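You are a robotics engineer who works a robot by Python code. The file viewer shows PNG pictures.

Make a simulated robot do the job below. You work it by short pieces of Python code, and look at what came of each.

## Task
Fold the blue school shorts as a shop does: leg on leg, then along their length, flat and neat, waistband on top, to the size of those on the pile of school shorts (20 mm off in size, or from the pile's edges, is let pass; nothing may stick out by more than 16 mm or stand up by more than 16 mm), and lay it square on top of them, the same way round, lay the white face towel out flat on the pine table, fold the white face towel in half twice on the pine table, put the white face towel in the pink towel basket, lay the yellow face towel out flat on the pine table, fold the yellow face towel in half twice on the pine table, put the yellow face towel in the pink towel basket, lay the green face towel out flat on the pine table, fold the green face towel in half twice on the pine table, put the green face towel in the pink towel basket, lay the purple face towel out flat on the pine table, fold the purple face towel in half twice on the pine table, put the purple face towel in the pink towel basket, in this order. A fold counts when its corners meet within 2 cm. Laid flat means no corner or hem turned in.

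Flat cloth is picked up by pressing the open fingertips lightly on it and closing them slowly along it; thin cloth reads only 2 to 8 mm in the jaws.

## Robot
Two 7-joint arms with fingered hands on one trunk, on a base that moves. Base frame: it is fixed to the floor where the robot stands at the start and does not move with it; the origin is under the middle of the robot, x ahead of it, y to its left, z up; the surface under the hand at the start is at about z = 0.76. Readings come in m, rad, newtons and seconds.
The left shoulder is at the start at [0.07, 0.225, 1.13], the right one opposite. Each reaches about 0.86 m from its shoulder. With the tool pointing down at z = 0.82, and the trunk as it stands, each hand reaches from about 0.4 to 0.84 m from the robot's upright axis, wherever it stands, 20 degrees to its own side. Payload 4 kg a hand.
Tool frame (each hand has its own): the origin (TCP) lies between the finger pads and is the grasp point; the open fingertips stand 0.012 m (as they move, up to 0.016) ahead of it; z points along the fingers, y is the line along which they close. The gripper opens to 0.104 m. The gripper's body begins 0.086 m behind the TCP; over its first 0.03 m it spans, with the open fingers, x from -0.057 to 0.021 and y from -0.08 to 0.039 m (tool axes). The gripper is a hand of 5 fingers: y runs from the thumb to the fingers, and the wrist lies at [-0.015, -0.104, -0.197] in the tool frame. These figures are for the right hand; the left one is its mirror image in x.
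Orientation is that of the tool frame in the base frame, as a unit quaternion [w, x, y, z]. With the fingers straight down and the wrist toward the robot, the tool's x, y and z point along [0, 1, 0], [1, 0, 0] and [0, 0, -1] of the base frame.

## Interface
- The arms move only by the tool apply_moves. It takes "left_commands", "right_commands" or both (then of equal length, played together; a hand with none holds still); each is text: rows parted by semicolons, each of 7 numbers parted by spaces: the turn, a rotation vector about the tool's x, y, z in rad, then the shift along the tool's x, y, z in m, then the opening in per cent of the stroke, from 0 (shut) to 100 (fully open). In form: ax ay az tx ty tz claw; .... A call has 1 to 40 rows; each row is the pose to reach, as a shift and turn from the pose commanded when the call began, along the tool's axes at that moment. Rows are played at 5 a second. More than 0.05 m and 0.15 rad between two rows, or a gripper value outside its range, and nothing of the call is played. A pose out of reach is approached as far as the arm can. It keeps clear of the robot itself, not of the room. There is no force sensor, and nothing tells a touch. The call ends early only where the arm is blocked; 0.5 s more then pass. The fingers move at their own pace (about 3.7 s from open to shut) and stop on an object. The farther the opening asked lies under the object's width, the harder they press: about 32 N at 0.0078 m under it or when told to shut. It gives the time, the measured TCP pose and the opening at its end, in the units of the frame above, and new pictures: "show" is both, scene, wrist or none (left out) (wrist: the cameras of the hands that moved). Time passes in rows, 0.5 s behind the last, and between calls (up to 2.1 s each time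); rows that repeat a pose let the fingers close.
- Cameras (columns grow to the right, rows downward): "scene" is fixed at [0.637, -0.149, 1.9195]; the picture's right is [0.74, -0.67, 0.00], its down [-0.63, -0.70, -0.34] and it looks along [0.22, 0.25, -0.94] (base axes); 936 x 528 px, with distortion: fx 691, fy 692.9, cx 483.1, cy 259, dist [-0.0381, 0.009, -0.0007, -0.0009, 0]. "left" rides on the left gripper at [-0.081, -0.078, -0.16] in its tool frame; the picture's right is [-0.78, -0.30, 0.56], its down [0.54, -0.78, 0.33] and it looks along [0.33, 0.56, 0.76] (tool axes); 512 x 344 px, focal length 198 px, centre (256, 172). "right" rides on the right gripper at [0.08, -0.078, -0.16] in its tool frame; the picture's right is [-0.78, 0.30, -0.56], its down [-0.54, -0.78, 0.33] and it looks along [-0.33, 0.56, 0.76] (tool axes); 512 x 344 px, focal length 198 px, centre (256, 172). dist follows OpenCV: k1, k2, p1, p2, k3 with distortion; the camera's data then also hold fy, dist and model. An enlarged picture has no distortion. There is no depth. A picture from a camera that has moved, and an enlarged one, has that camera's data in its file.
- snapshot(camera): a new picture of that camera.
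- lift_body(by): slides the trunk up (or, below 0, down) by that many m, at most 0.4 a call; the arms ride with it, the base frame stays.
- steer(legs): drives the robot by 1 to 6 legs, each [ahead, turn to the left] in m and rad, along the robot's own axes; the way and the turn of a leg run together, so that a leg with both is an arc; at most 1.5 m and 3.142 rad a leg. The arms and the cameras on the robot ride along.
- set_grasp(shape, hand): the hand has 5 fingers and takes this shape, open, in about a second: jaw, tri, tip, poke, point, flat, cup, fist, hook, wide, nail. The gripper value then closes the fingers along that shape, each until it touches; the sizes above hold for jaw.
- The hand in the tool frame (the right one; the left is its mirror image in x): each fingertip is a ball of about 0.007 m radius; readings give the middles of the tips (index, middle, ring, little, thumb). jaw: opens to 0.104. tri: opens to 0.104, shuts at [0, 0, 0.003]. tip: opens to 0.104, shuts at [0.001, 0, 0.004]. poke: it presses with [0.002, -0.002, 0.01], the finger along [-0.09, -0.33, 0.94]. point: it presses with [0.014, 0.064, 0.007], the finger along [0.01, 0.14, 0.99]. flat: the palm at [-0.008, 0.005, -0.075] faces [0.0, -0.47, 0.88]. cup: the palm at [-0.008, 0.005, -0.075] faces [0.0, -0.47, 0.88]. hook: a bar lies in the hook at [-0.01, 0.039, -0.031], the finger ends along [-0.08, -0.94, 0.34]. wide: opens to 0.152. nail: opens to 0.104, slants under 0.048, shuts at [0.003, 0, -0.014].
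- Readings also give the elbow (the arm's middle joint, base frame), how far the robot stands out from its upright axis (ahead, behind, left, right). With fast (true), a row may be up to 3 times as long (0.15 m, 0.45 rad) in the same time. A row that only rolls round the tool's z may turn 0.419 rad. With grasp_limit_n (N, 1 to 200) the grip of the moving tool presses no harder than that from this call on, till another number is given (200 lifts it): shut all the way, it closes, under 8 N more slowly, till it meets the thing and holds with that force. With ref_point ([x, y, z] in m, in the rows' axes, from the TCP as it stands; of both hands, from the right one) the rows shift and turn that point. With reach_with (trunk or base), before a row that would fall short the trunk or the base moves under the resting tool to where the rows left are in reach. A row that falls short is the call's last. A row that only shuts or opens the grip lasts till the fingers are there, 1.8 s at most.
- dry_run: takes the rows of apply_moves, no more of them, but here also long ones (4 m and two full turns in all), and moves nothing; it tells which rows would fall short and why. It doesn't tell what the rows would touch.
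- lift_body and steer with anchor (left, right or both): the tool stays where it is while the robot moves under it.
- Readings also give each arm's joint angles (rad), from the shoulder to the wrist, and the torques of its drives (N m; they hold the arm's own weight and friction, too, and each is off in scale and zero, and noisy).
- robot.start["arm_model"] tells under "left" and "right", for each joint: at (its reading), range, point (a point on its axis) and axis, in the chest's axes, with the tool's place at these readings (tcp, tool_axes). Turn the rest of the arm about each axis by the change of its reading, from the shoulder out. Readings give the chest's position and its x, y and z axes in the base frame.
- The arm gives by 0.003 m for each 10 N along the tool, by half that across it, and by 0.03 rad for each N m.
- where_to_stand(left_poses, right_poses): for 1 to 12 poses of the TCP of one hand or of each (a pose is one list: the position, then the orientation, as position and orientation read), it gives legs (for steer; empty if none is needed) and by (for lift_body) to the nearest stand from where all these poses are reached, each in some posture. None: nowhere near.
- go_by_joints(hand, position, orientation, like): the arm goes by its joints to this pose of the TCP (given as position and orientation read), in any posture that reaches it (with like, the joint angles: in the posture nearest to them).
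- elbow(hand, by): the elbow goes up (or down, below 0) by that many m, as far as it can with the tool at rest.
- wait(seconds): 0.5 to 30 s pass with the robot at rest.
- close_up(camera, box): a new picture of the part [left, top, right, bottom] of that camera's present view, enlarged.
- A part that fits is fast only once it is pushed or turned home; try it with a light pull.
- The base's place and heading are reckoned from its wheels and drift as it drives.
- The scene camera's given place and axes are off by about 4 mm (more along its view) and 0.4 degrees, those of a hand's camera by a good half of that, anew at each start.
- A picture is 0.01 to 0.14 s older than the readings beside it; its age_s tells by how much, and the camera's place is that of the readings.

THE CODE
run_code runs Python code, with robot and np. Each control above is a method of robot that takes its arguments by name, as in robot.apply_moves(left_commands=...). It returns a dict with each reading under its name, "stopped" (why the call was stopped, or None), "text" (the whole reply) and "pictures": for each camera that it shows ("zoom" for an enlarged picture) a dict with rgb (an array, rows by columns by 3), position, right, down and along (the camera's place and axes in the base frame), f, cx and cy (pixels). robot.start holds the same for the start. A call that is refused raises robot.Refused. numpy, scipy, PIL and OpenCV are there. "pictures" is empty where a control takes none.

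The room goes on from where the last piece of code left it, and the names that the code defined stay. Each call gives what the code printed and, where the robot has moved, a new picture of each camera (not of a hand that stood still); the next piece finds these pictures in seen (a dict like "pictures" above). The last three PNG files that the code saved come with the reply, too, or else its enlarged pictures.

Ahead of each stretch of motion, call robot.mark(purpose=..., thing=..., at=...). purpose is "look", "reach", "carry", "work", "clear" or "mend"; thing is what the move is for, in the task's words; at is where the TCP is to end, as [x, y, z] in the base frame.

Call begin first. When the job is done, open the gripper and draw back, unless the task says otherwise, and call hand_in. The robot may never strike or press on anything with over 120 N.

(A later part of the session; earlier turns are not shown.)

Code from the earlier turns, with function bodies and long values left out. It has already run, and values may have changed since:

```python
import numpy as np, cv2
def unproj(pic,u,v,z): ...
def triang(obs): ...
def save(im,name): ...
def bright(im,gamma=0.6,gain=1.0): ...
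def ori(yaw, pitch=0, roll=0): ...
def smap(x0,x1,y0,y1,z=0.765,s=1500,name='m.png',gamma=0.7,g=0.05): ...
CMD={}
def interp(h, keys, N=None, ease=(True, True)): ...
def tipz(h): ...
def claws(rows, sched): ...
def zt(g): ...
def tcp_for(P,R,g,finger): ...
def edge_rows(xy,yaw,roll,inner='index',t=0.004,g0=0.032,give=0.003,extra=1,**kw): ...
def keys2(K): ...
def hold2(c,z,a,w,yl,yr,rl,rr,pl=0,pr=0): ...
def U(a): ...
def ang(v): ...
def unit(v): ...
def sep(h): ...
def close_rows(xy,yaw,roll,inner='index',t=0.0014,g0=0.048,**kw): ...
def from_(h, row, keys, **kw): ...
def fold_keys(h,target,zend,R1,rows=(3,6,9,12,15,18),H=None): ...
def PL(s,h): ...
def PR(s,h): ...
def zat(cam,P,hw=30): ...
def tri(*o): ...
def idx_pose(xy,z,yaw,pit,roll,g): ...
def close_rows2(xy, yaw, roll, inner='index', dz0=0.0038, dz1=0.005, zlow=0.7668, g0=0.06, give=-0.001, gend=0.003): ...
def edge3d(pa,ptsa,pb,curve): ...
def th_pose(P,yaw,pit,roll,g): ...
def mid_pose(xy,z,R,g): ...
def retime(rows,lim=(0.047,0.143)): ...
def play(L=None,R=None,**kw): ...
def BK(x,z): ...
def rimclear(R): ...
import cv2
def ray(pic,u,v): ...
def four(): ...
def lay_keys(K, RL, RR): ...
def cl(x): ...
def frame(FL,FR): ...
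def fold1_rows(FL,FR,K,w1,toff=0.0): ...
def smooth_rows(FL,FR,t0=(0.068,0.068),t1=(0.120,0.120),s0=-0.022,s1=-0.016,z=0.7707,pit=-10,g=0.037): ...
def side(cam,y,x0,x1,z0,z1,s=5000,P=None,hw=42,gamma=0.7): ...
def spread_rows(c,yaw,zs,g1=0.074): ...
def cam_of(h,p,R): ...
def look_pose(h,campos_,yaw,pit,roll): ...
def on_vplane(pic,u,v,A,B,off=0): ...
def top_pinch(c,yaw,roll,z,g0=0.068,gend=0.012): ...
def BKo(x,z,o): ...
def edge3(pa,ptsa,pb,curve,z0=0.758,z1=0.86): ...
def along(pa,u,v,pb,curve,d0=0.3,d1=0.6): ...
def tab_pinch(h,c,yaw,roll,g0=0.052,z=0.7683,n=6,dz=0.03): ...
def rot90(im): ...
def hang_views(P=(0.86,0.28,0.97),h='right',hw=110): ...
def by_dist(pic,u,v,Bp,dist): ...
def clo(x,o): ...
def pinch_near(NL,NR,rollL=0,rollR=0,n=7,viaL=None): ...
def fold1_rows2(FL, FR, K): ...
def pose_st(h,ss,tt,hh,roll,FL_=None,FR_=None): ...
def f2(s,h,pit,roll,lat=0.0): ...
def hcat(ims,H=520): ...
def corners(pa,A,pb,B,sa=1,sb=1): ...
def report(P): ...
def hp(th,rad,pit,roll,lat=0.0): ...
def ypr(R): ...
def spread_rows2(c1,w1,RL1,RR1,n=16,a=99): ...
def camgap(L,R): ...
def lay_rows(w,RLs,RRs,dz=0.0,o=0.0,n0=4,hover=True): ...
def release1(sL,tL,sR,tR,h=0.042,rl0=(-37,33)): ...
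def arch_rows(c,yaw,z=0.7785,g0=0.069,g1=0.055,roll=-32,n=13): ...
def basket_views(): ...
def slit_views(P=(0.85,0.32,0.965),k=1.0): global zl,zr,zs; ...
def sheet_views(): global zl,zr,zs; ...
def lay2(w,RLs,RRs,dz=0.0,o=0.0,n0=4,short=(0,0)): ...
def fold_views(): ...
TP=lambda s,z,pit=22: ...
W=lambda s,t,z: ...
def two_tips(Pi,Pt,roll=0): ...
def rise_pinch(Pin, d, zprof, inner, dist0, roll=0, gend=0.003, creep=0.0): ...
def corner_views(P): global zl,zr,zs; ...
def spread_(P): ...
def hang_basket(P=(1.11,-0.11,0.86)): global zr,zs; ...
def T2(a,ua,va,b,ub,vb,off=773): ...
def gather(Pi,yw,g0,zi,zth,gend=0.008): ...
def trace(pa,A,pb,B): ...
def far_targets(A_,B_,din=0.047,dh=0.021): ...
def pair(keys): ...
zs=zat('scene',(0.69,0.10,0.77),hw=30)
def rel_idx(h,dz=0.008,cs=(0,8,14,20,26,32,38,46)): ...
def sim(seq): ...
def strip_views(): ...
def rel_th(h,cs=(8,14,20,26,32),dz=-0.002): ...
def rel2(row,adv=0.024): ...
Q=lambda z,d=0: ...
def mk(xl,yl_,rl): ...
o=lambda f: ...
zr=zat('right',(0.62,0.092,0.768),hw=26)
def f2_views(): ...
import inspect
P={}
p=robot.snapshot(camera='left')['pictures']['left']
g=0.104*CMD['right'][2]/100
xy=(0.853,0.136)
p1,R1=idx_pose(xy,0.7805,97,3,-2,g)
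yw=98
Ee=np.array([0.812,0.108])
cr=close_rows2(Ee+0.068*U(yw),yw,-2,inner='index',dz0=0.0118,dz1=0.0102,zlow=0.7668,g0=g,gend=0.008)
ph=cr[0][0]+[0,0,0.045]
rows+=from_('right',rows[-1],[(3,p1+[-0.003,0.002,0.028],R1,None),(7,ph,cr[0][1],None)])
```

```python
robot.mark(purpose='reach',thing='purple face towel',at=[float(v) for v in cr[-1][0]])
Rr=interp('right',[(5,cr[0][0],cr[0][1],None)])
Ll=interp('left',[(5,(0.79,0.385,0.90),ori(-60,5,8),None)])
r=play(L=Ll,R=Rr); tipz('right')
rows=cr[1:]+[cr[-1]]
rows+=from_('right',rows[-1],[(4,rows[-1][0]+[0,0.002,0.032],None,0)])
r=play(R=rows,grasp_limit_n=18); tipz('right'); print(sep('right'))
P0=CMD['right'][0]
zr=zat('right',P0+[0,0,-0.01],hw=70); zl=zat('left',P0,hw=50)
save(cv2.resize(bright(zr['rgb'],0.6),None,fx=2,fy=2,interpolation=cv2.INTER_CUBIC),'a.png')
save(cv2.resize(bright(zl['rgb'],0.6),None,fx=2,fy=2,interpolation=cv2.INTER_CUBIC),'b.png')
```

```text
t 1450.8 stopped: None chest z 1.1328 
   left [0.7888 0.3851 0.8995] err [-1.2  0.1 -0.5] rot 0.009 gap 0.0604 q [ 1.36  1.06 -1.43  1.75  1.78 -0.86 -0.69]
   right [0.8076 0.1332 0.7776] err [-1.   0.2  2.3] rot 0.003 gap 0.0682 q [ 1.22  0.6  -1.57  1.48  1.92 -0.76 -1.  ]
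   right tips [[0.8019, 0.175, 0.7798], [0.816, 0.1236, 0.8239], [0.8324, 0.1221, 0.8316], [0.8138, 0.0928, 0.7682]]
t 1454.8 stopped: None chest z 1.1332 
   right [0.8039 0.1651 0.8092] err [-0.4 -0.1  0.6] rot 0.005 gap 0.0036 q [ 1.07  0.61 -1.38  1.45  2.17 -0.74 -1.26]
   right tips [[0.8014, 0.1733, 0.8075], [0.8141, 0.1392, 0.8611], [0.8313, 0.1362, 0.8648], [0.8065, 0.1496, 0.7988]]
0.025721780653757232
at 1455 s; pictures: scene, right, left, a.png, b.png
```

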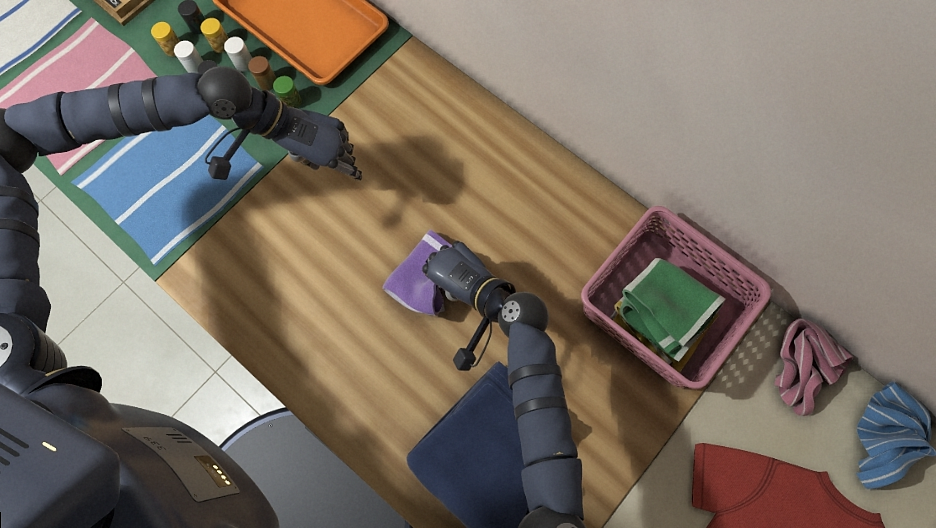

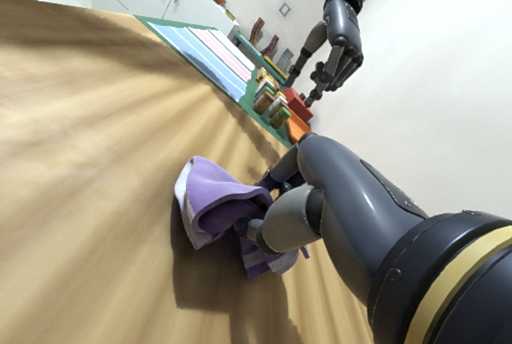

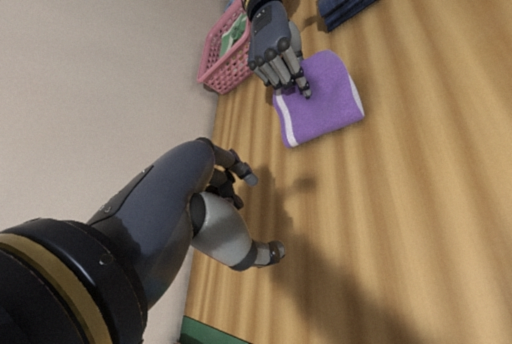

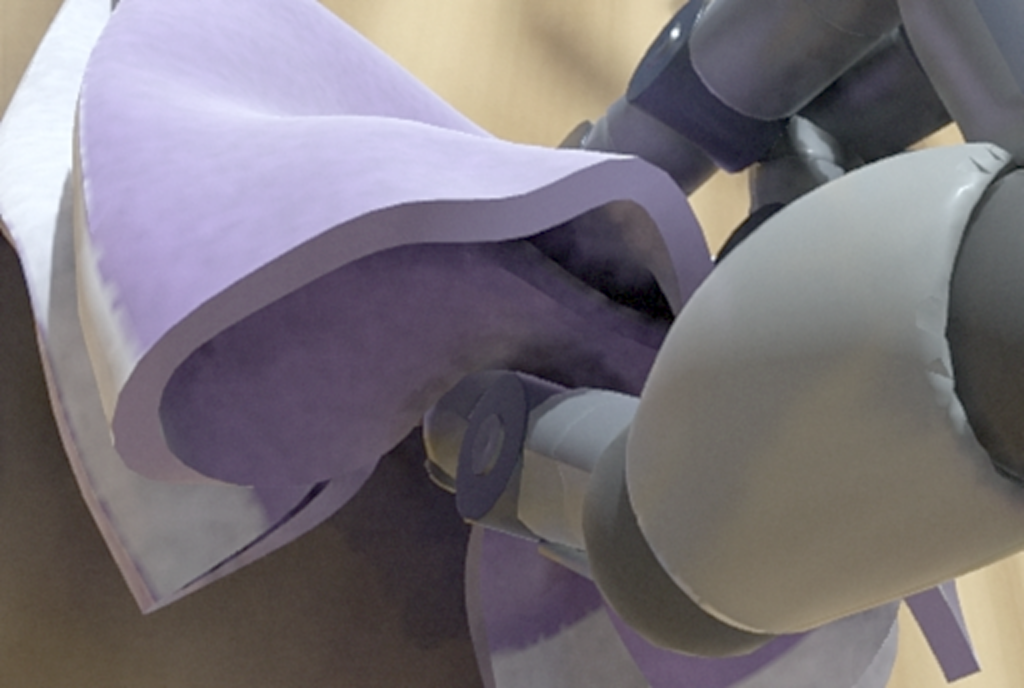

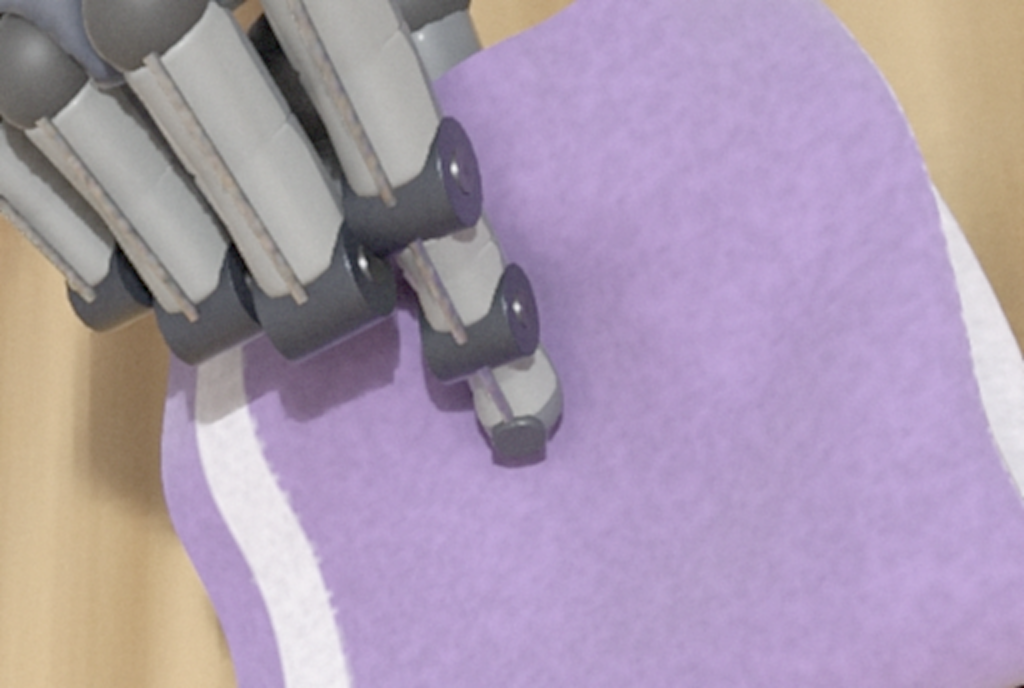

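```python
robot.mark(purpose='carry',thing='purple face towel',at=[1.065,-0.138,0.886])
keys=[(4,(0.812,0.200,0.868),ori(102,11,-2),0),(9,(0.870,0.145,0.945),ori(78,11,0),0),(15,(0.965,0.04,0.995),ori(42,15,3),0),(21,(1.058,-0.09,1.005),ori(2,24,6),0),(25,(1.106,-0.134,0.96),ori(-12,30,8),0)]
path=interp('right',keys)
r=play(R=path[:8]); tipz('right'); print(sep('right'))
P0=CMD['right'][0]
zr=zat('right',P0+[0,0,-0.03],hw=90); zl=zat('left',P0+[0,0,-0.03],hw=60)
save(cv2.resize(bright(zr['rgb'],0.6),None,fx=2,fy=2,interpolation=cv2.INTER_CUBIC),'a.png')
save(cv2.resize(bright(zl['rgb'],0.6),None,fx=2,fy=2,interpolation=cv2.INTER_CUBIC),'b.png')
zs=zat('scene',(1.067,-0.128,0.83),hw=70); save(bright(zs['rgb'],0.7),'c.png')
```

```text
t 1457.0 stopped: None chest z 1.134 
   right [0.8549 0.1592 0.9327] err [-1.1 -0.1  0.3] rot 0.004 gap 0.0027 q [ 1.52  0.6  -1.58  1.52  1.94 -0.78 -0.57]
   right tips [[0.8539, 0.1647, 0.9296], [0.8616, 0.1453, 0.9899], [0.8775, 0.14, 0.9976], [0.8552, 0.1418, 0.9262]]
0.023234672366960547
at 1458 s; pictures: scene, right, a.png, b.png, c.png
```

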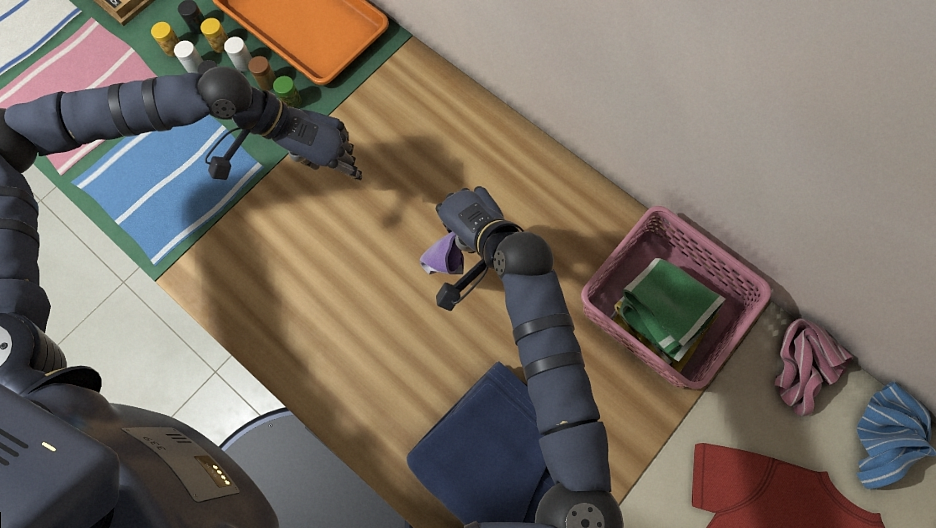

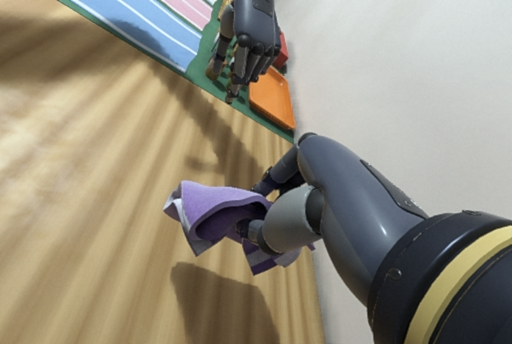

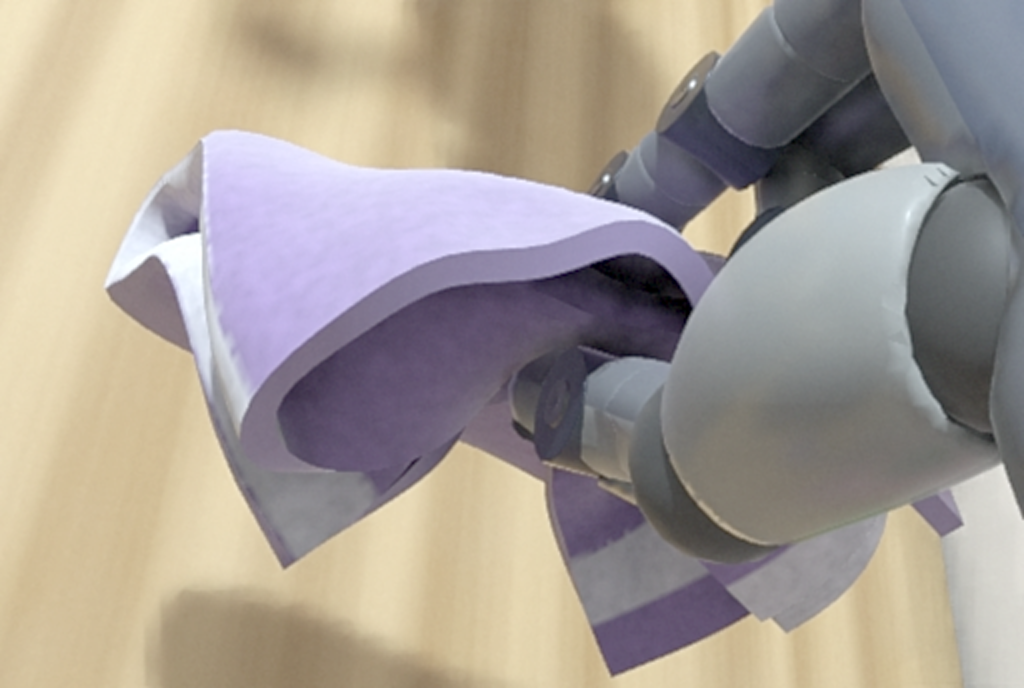

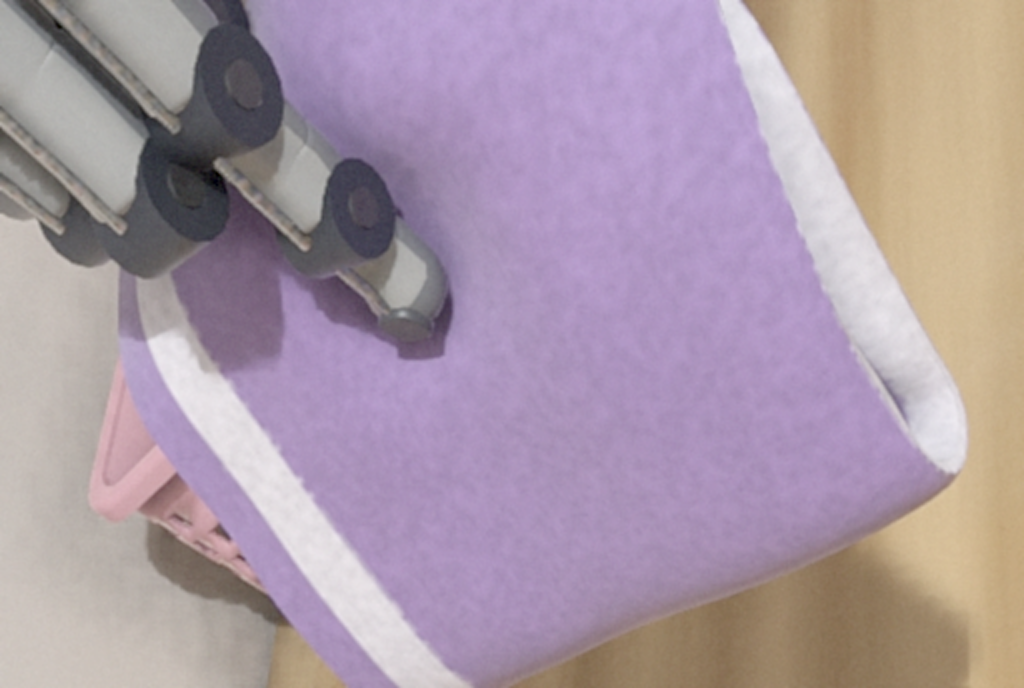

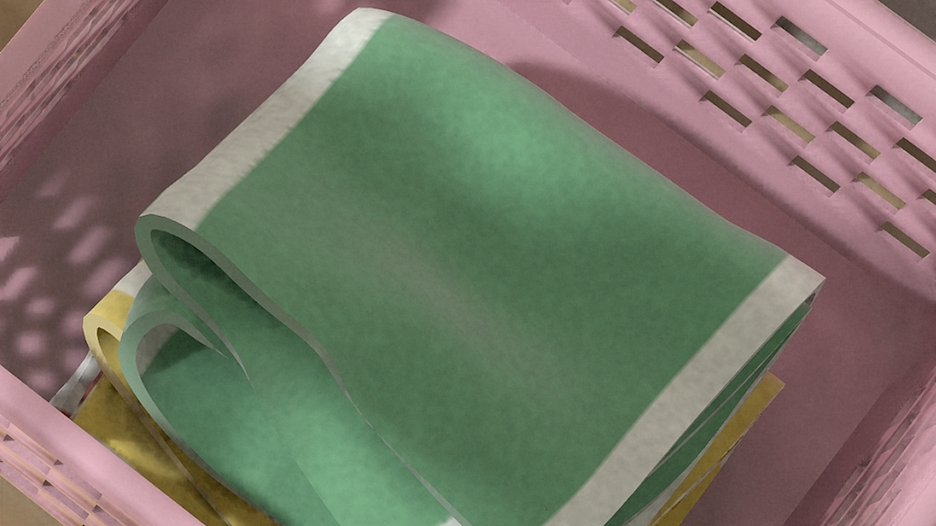

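```python
r=play(R=path[8:]); tipz('right'); print(sep('right'))
hang_basket((1.11,-0.12,0.89))
```

```text
t 1461.5 stopped: None chest z 1.13 
   right [ 1.1054 -0.1338  0.9598] err [-0.6  0.2 -0.2] rot 0.005 gap 0.0000 q [ 1.56  0.78 -1.73  1.3   0.43 -0.81  1.56]
   right tips [[1.1088, -0.1318, 0.9581], [1.072, -0.1423, 1.008], [1.0628, -0.1579, 1.0117], [1.0916, -0.1425, 0.9494]]
0.02198294793698061
at 1463 s; pictures: scene, right, a.png, b.png
```

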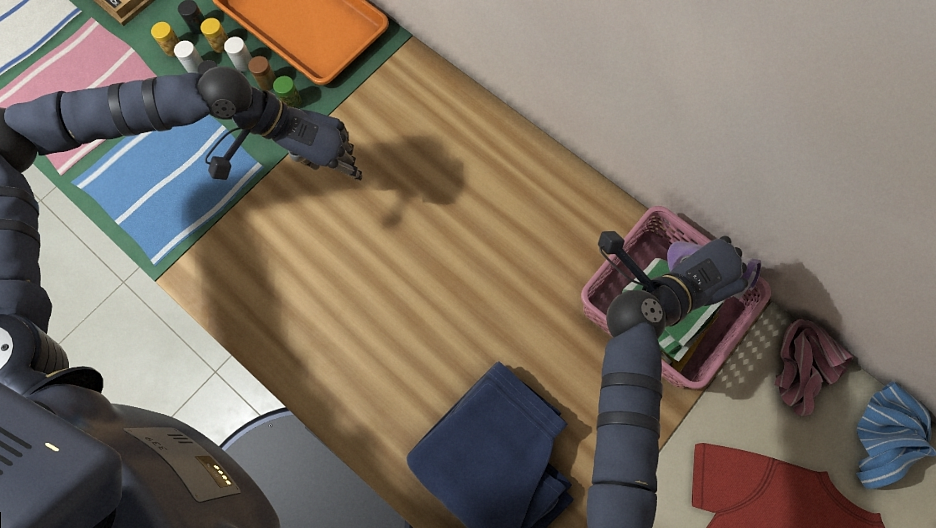

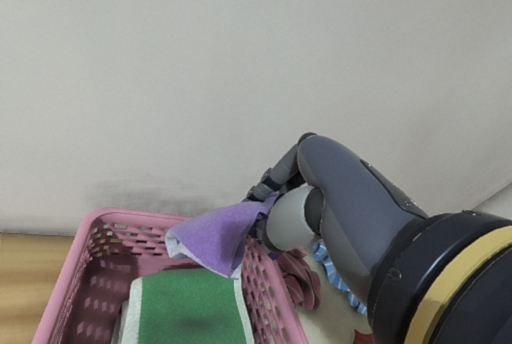

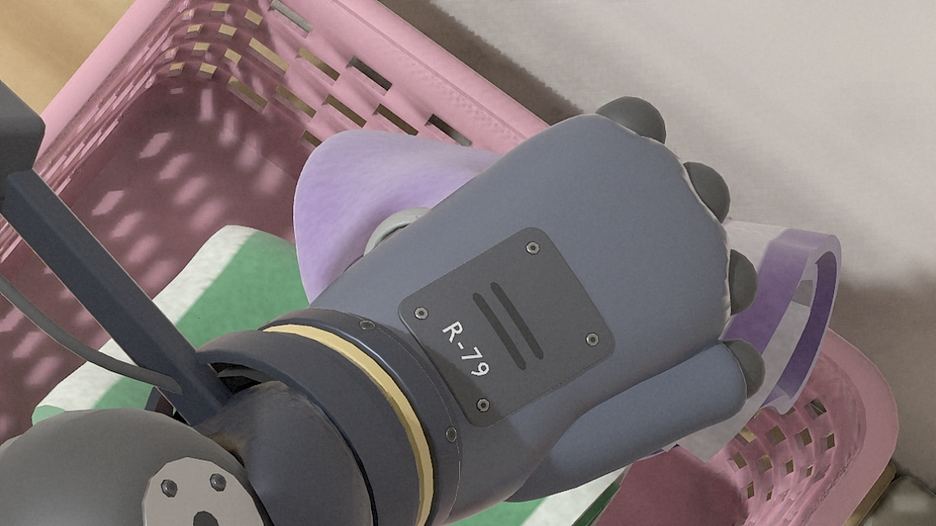

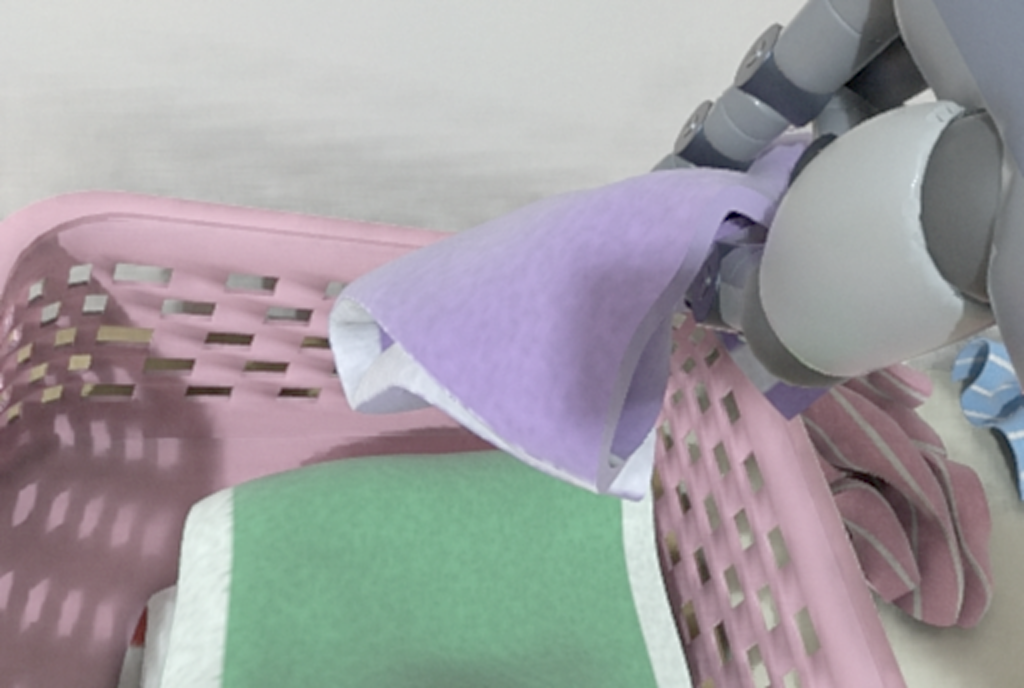

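```python
def T(a,b):
    try: return tri((zs,*a),(zr,*b))
    except Exception: return tri((zs,a),(zr,b))
print('closed corner',T((335,136),(338/2,298/2)))
print('green closed',T((232,228),(192/2,505/2)))
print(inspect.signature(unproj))
for z in (0.88,0.90,0.92,0.94):
    try: print(z,unproj(zs,835,240,z).round(3),unproj(zs,700,460,z).round(3),unproj(zs,785,412,z).round(3))
    except Exception as e: print(z,unproj(zs,(835,240),z).round(3),unproj(zs,(700,460),z).round(3),unproj(zs,(785,412),z).round(3))
zl=zat('left',(1.11,-0.12,0.90),hw=36)
save(cv2.resize(bright(zl['rgb'],0.6),None,fx=2,fy=2,interpolation=cv2.INTER_CUBIC),'c.png')
```

```text
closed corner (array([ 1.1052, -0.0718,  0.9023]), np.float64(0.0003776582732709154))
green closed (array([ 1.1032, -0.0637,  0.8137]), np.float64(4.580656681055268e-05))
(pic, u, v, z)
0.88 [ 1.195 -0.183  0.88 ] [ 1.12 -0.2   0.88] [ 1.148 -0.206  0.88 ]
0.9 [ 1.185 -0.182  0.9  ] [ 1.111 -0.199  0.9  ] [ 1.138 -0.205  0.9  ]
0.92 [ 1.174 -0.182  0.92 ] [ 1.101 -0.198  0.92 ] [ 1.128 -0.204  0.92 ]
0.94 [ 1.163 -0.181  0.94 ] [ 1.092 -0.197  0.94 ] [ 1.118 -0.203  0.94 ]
at 1463 s; pictures: c.png
```

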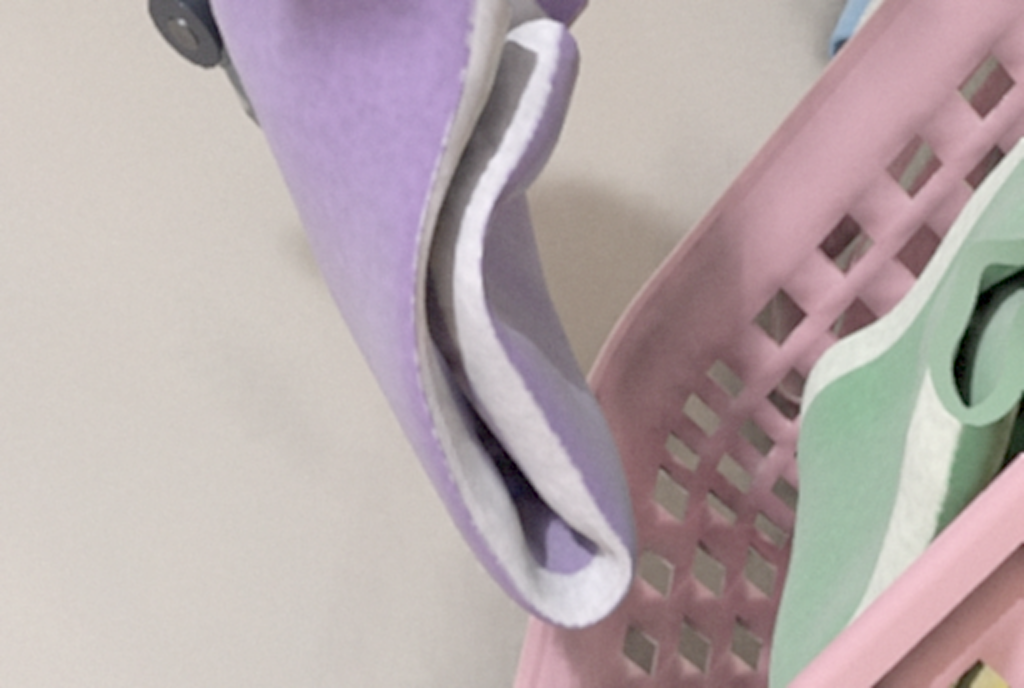

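```python
keys=[(5,(1.092,-0.128,0.925),ori(-32,24,9),0),(8,(1.090,-0.127,0.901),ori(-32,24,9),0),(12,(1.078,-0.128,0.887),ori(-31,17,8),0),(17,(1.063,-0.129,0.881),ori(-27,5,6),0)]
rows=interp('right',keys)
print(rimclear(rows))
r=play(R=rows); tipz('right'); print(sep('right'))
hang_basket((1.09,-0.11,0.85))
zl=zat('left',(1.08,-0.10,0.86),hw=36)
save(cv2.resize(bright(zl['rgb'],0.6),None,fx=2,fy=2,interpolation=cv2.INTER_CUBIC),'c.png')
```

```text
[0.131 0.127 0.122 0.115 0.109 0.101 0.093 0.087 0.083 0.081 0.079 0.078 0.078 0.079 0.079 0.079 0.079]
t 1466.6 stopped: None chest z 1.131 
   right [ 1.0628 -0.1288  0.8813] err [-0.2  0.2  0.3] rot 0.004 gap 0.0000 q [ 1.51  0.68 -1.67  1.14  0.89 -1.06  1.36]
   right tips [[1.0628, -0.1247, 0.8797], [1.05, -0.1388, 0.9383], [1.0399, -0.1529, 0.9444], [1.0441, -0.1337, 0.8764]]
0.02106608648990125
at 1467 s; pictures: scene, right, a.png, b.png, c.png
```

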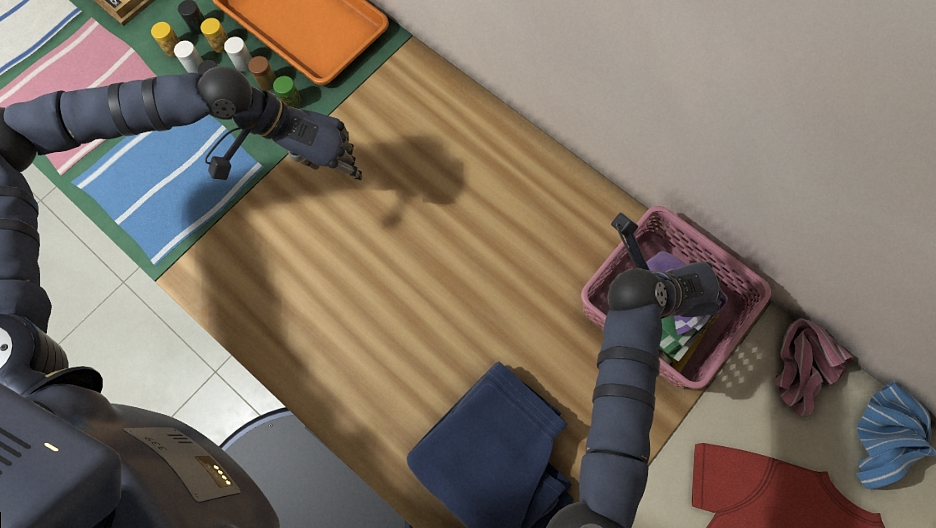

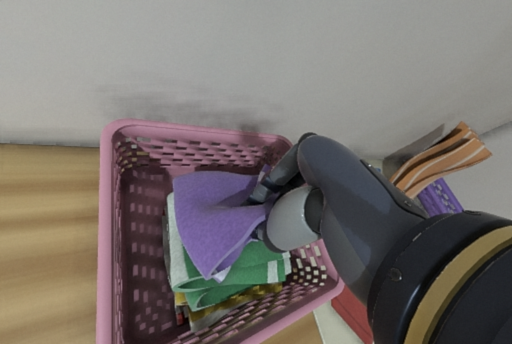

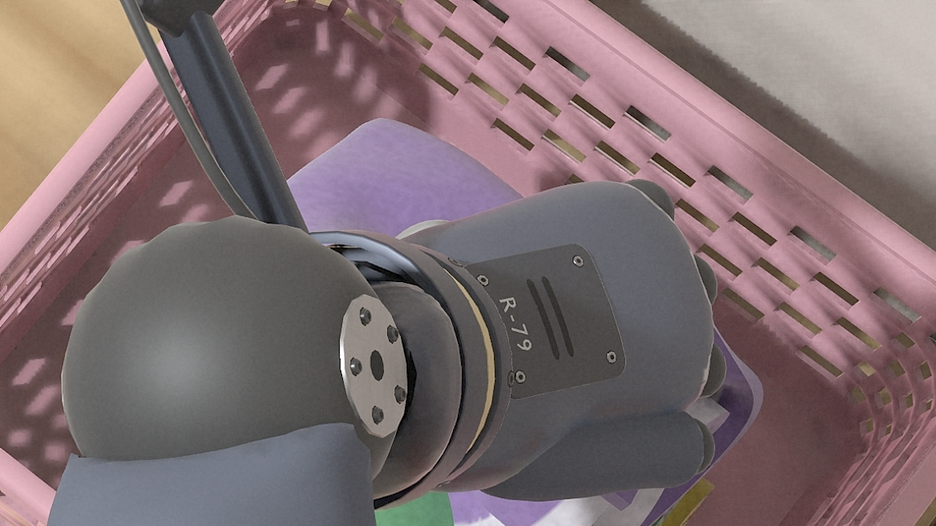

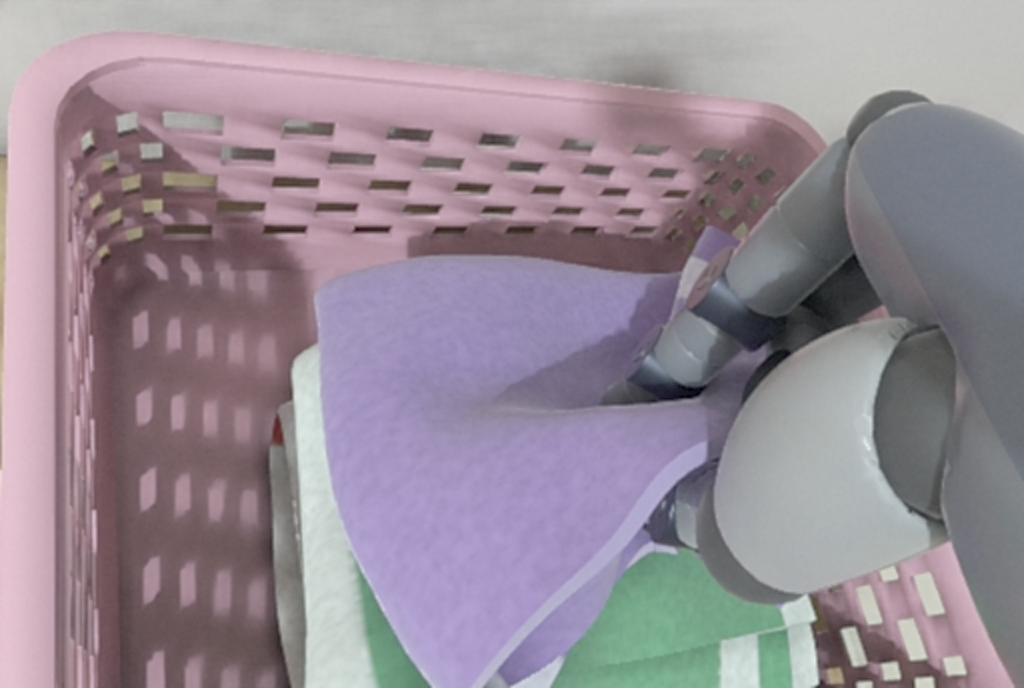

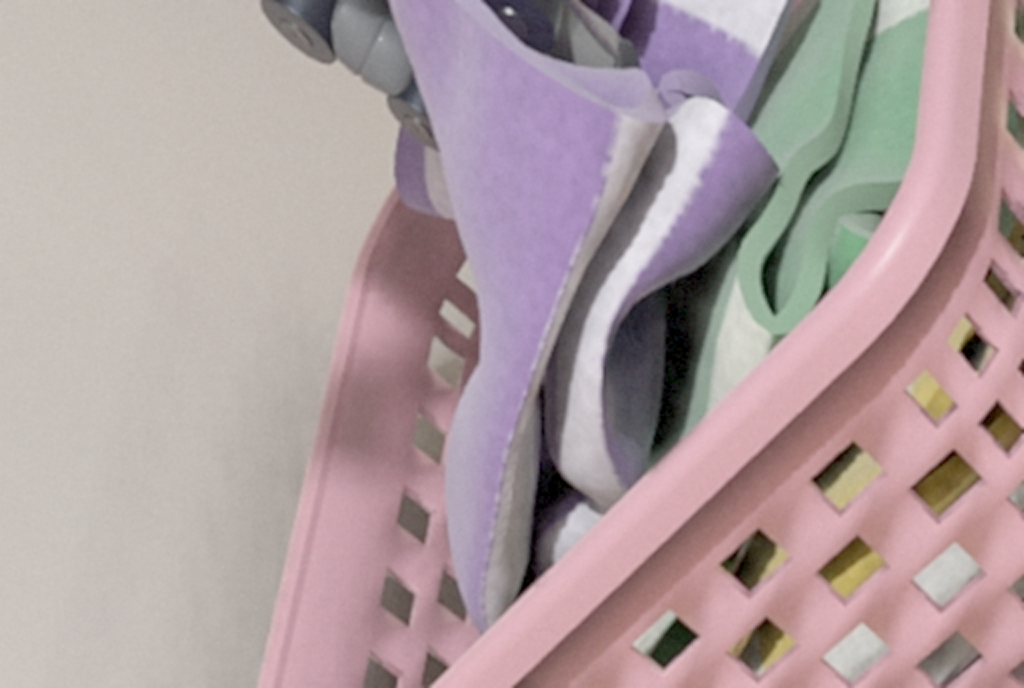

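```python
p0,R0_,c0=CMD['right']
gg=0.004
Pi3=p0+R0_@np.array([0,(gg+0.017)/2,zt(gg)])
cl=[0,0,12,18,24,30,36,42]
rows=[]
for i,c in enumerate(cl):
    f=(i+1)/len(cl); Rm=ori(-27+7*f,5-9*f,6); g_=max(gg,0.104*(cl[i-1] if i else 0)/100)
    rows.append((tcp_for(Pi3+[-0.002*f,0,-0.003*min(1,2*f)],Rm,g_,'index'),Rm,c))
pe=rows[-1][0]
robot.mark(purpose='clear',thing='purple face towel',at=[0.99,-0.11,0.97])
rows2=from_('right',rows[-1],[(4,pe+[-0.020,0,0.016],ori(-19,-4,6),66),(9,pe+[-0.036,0.006,0.085],ori(-12,2,5),66)])
rows2=claws(rows2,{0:48,1:54,2:60,3:66})
print(Pi3.round(4),pe.round(4),rimclear(rows+rows2))
r=play(R=rows+rows2); tipz('right')
hang_basket((1.06,-0.12,0.85))
zl=zat('left',(1.06,-0.10,0.86),hw=36)
save(cv2.resize(bright(zl['rgb'],0.6),None,fx=2,fy=2,interpolation=cv2.INTER_CUBIC),'c.png')
```

```text
[ 1.0728 -0.1336  0.8776] [ 1.0453 -0.1249  0.8797] [0.079 0.079 0.079 0.076 0.074 0.072 0.071 0.069 0.068 0.065 0.064 0.064 0.071 0.084 0.1   0.113 0.119]
t 1470.6 stopped: None chest z 1.1313 
   right [ 1.0084 -0.1184  0.9646] err [-0.9  0.5 -0.1] rot 0.003 gap 0.0716 q [ 1.64  0.85 -1.6   1.42  1.08 -1.15  1.08]
   right tips [[1.0498, -0.1265, 0.9625], [1.0003, -0.1291, 1.0103], [0.9929, -0.1462, 1.0179], [0.9676, -0.11, 0.9603]]
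at 1471 s; pictures: scene, right, a.png, b.png, c.png
```

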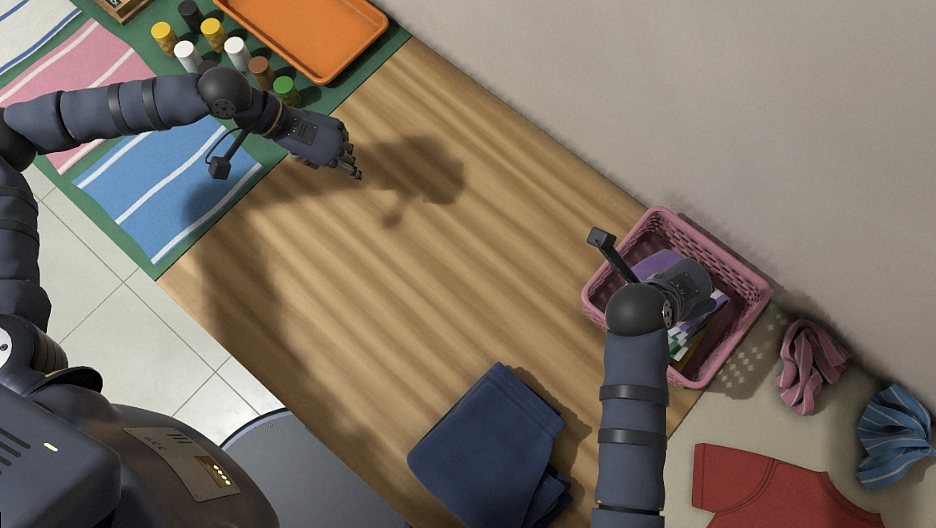

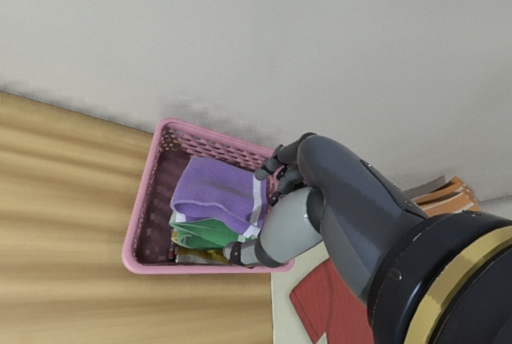

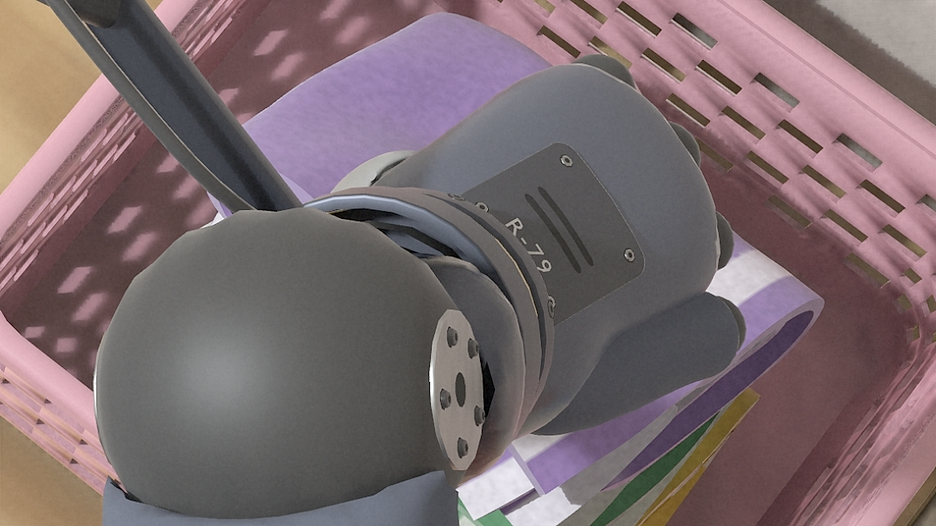

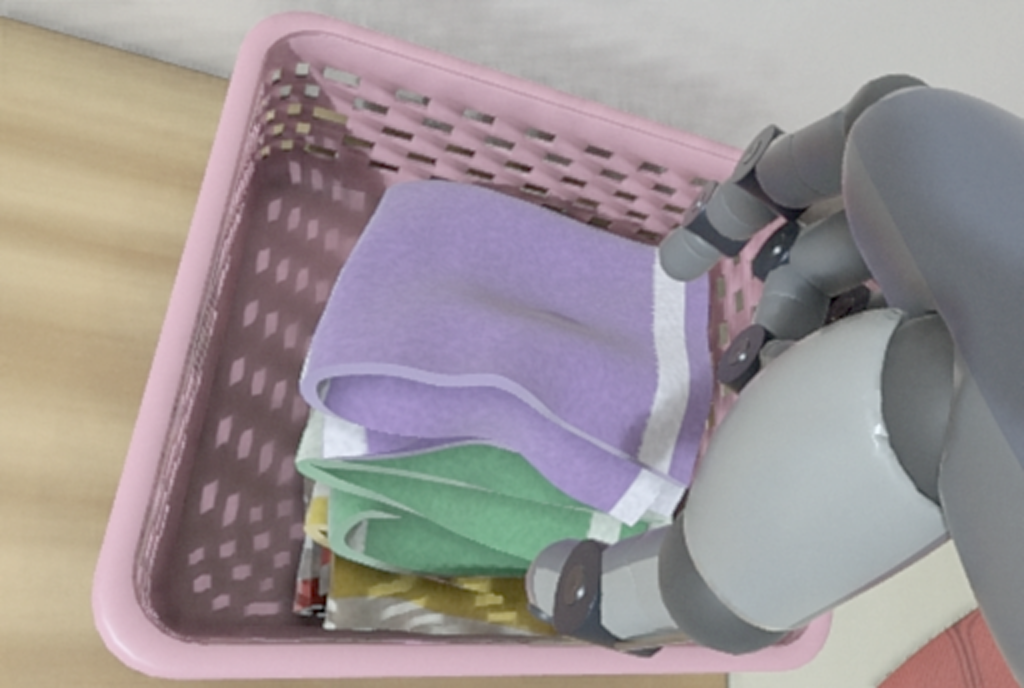

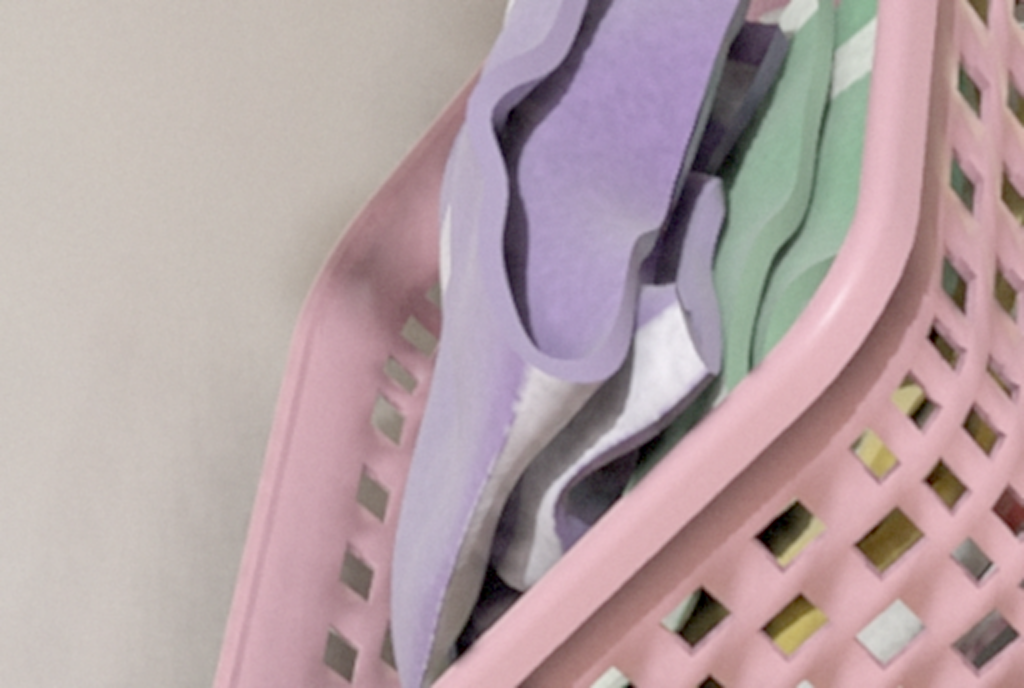

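```python
robot.mark(purpose='clear',thing='purple face towel',at=[0.905,-0.315,0.97])
rows=interp('right',[(9,(0.905,-0.315,0.97),ori(0,10,0),66)])
r=play(R=rows); tipz('right')
hang_basket((1.05,-0.14,0.84))
zs2=zat('scene',(1.015,-0.195,0.84),hw=30); zr2=zat('right',(1.015,-0.195,0.84),hw=42)
save(cv2.resize(bright(zr2['rgb'],0.6),None,fx=2,fy=2,interpolation=cv2.INTER_CUBIC),'b.png'); save(bright(zs2['rgb'],0.6),'c.png')
```

```text
t 1472.8 stopped: None chest z 1.1337 
   right [ 0.9037 -0.3152  0.9701] err [-1.3 -0.2  0.1] rot 0.003 gap 0.0716 q [ 1.6   1.5  -1.56  1.77  1.18 -0.87  0.56]
   right tips [[0.9458, -0.3147, 0.9739], [0.8915, -0.3231, 1.0155], [0.8866, -0.3406, 1.0241], [0.863, -0.3158, 0.96]]
at 1473 s; pictures: scene, right, a.png, b.png, c.png
```

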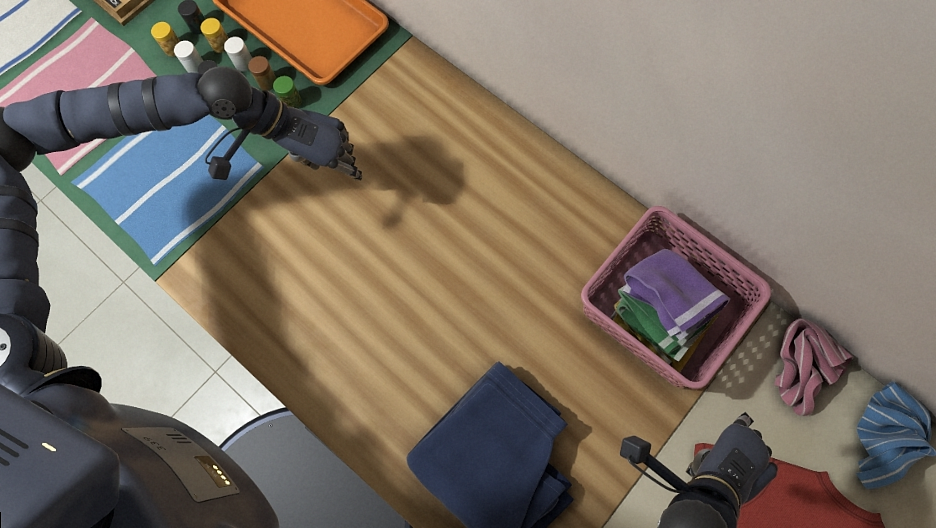

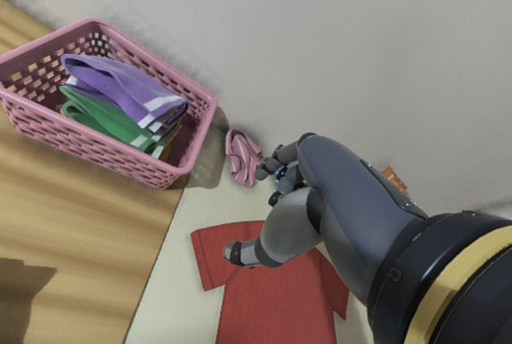

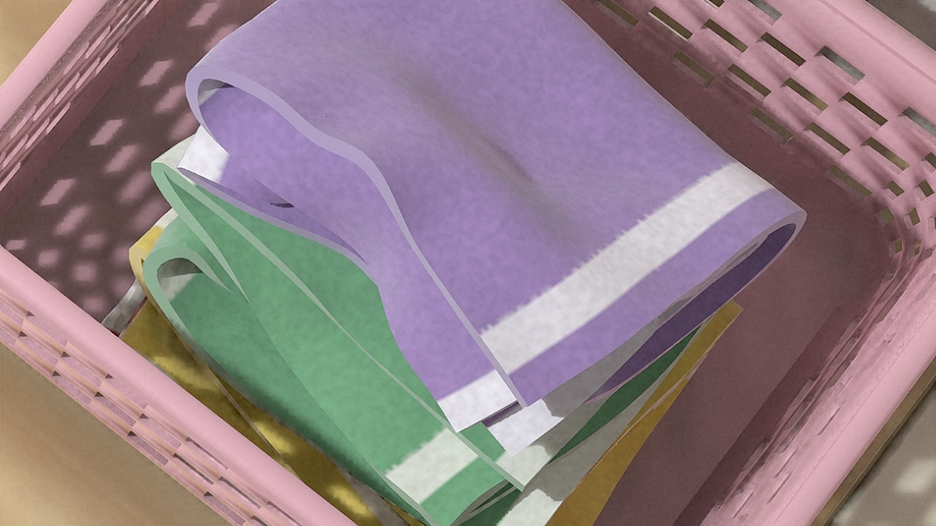

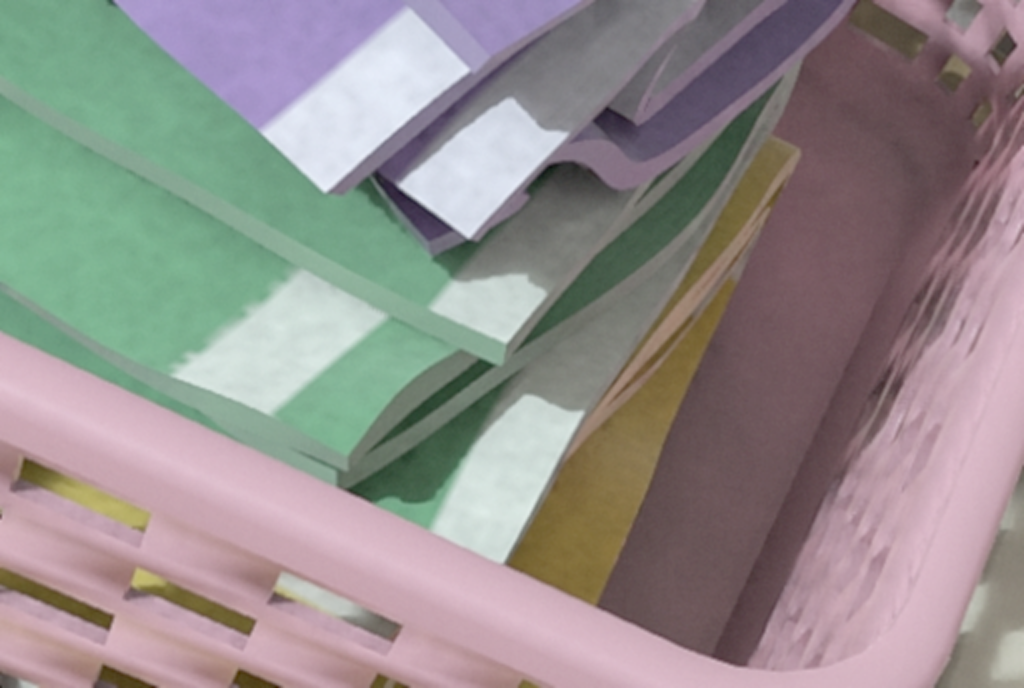

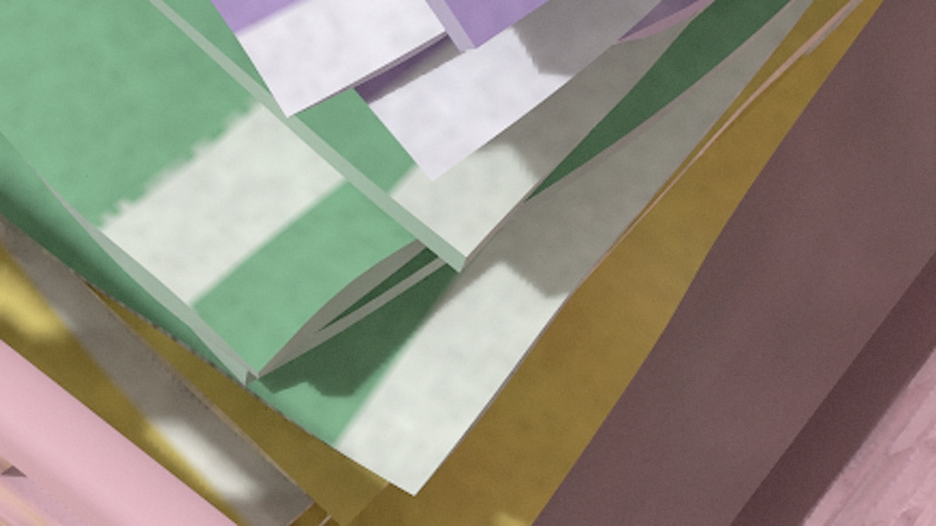

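```python
zs,zr=zs2,zr2
Pp={};Pg={}
for n,a,b in (('p4',(474,49),(487,60)),('p3',(288,117),(329,192)),('p2',(433,181),(470,238))):
    p,r=T(a,(b[0]/2,b[1]/2)); Pp[n]=p; print(n,p.round(4),round(r,4))
for z in (0.825,0.83,0.835): print(z,unproj(zr,436/2,250/2,z).round(4))
spread_(Pp)
for n,a,b in (('g4',(465,258),(507,346)),('g3',(257,377),(349,458)),('g2',(247,378),(337,478))):
    p,r=T(a,(b[0]/2,b[1]/2)); Pg[n]=p; print(n,p.round(4),round(r,4))
Pg['g1']=unproj(zs,415,494,0.805); print(Pg['g1'].round(4))
spread_(Pg)
smap(0.93,1.21,-0.29,0.03,z=0.835,s=2500,name='a.png',g=0.02)
zr3=zat('right',(1.05,-0.13,0.84),hw=90); save(cv2.resize(bright(zr3['rgb'],0.6),None,fx=2,fy=2,interpolation=cv2.INTER_CUBIC),'b.png')
zl=zat('left',(1.06,-0.10,0.84),hw=42)
save(cv2.resize(bright(zl['rgb'],0.6),None,fx=2,fy=2,interpolation=cv2.INTER_CUBIC),'c.png')
```

```text
p4 [ 1.0178 -0.1777  0.8788] 0.0001
p3 [ 1.007  -0.1704  0.8558] 0.0
p2 [ 1.0133 -0.1849  0.8552] 0.0
0.825 [ 1.0336 -0.1769  0.825 ]
0.83 [ 1.0295 -0.1779  0.83  ]
0.835 [ 1.0254 -0.1789  0.835 ]
p3 p4 planar 13.1  3D 26.4
p2 p4 planar 8.5  3D 25.0
p2 p3 planar 15.8  3D 15.8
g4 [ 1.0162 -0.1932  0.8373] 0.0001
g3 [ 0.993  -0.1874  0.8311] 0.0
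g2 [ 0.9944 -0.1869  0.8241] 0.0002
[ 1.0049 -0.2081  0.805 ]
g3 g4 planar 23.9  3D 24.7
g2 g4 planar 22.7  3D 26.3
g2 g3 planar 1.5  3D 7.2
g1 g4 planar 18.6  3D 37.3
g1 g3 planar 23.8  3D 35.3
g1 g2 planar 23.6  3D 30.4
map: x=1.210-row/2500  y=0.030-col/2500
at 1473 s; pictures: a.png, b.png, c.png
```

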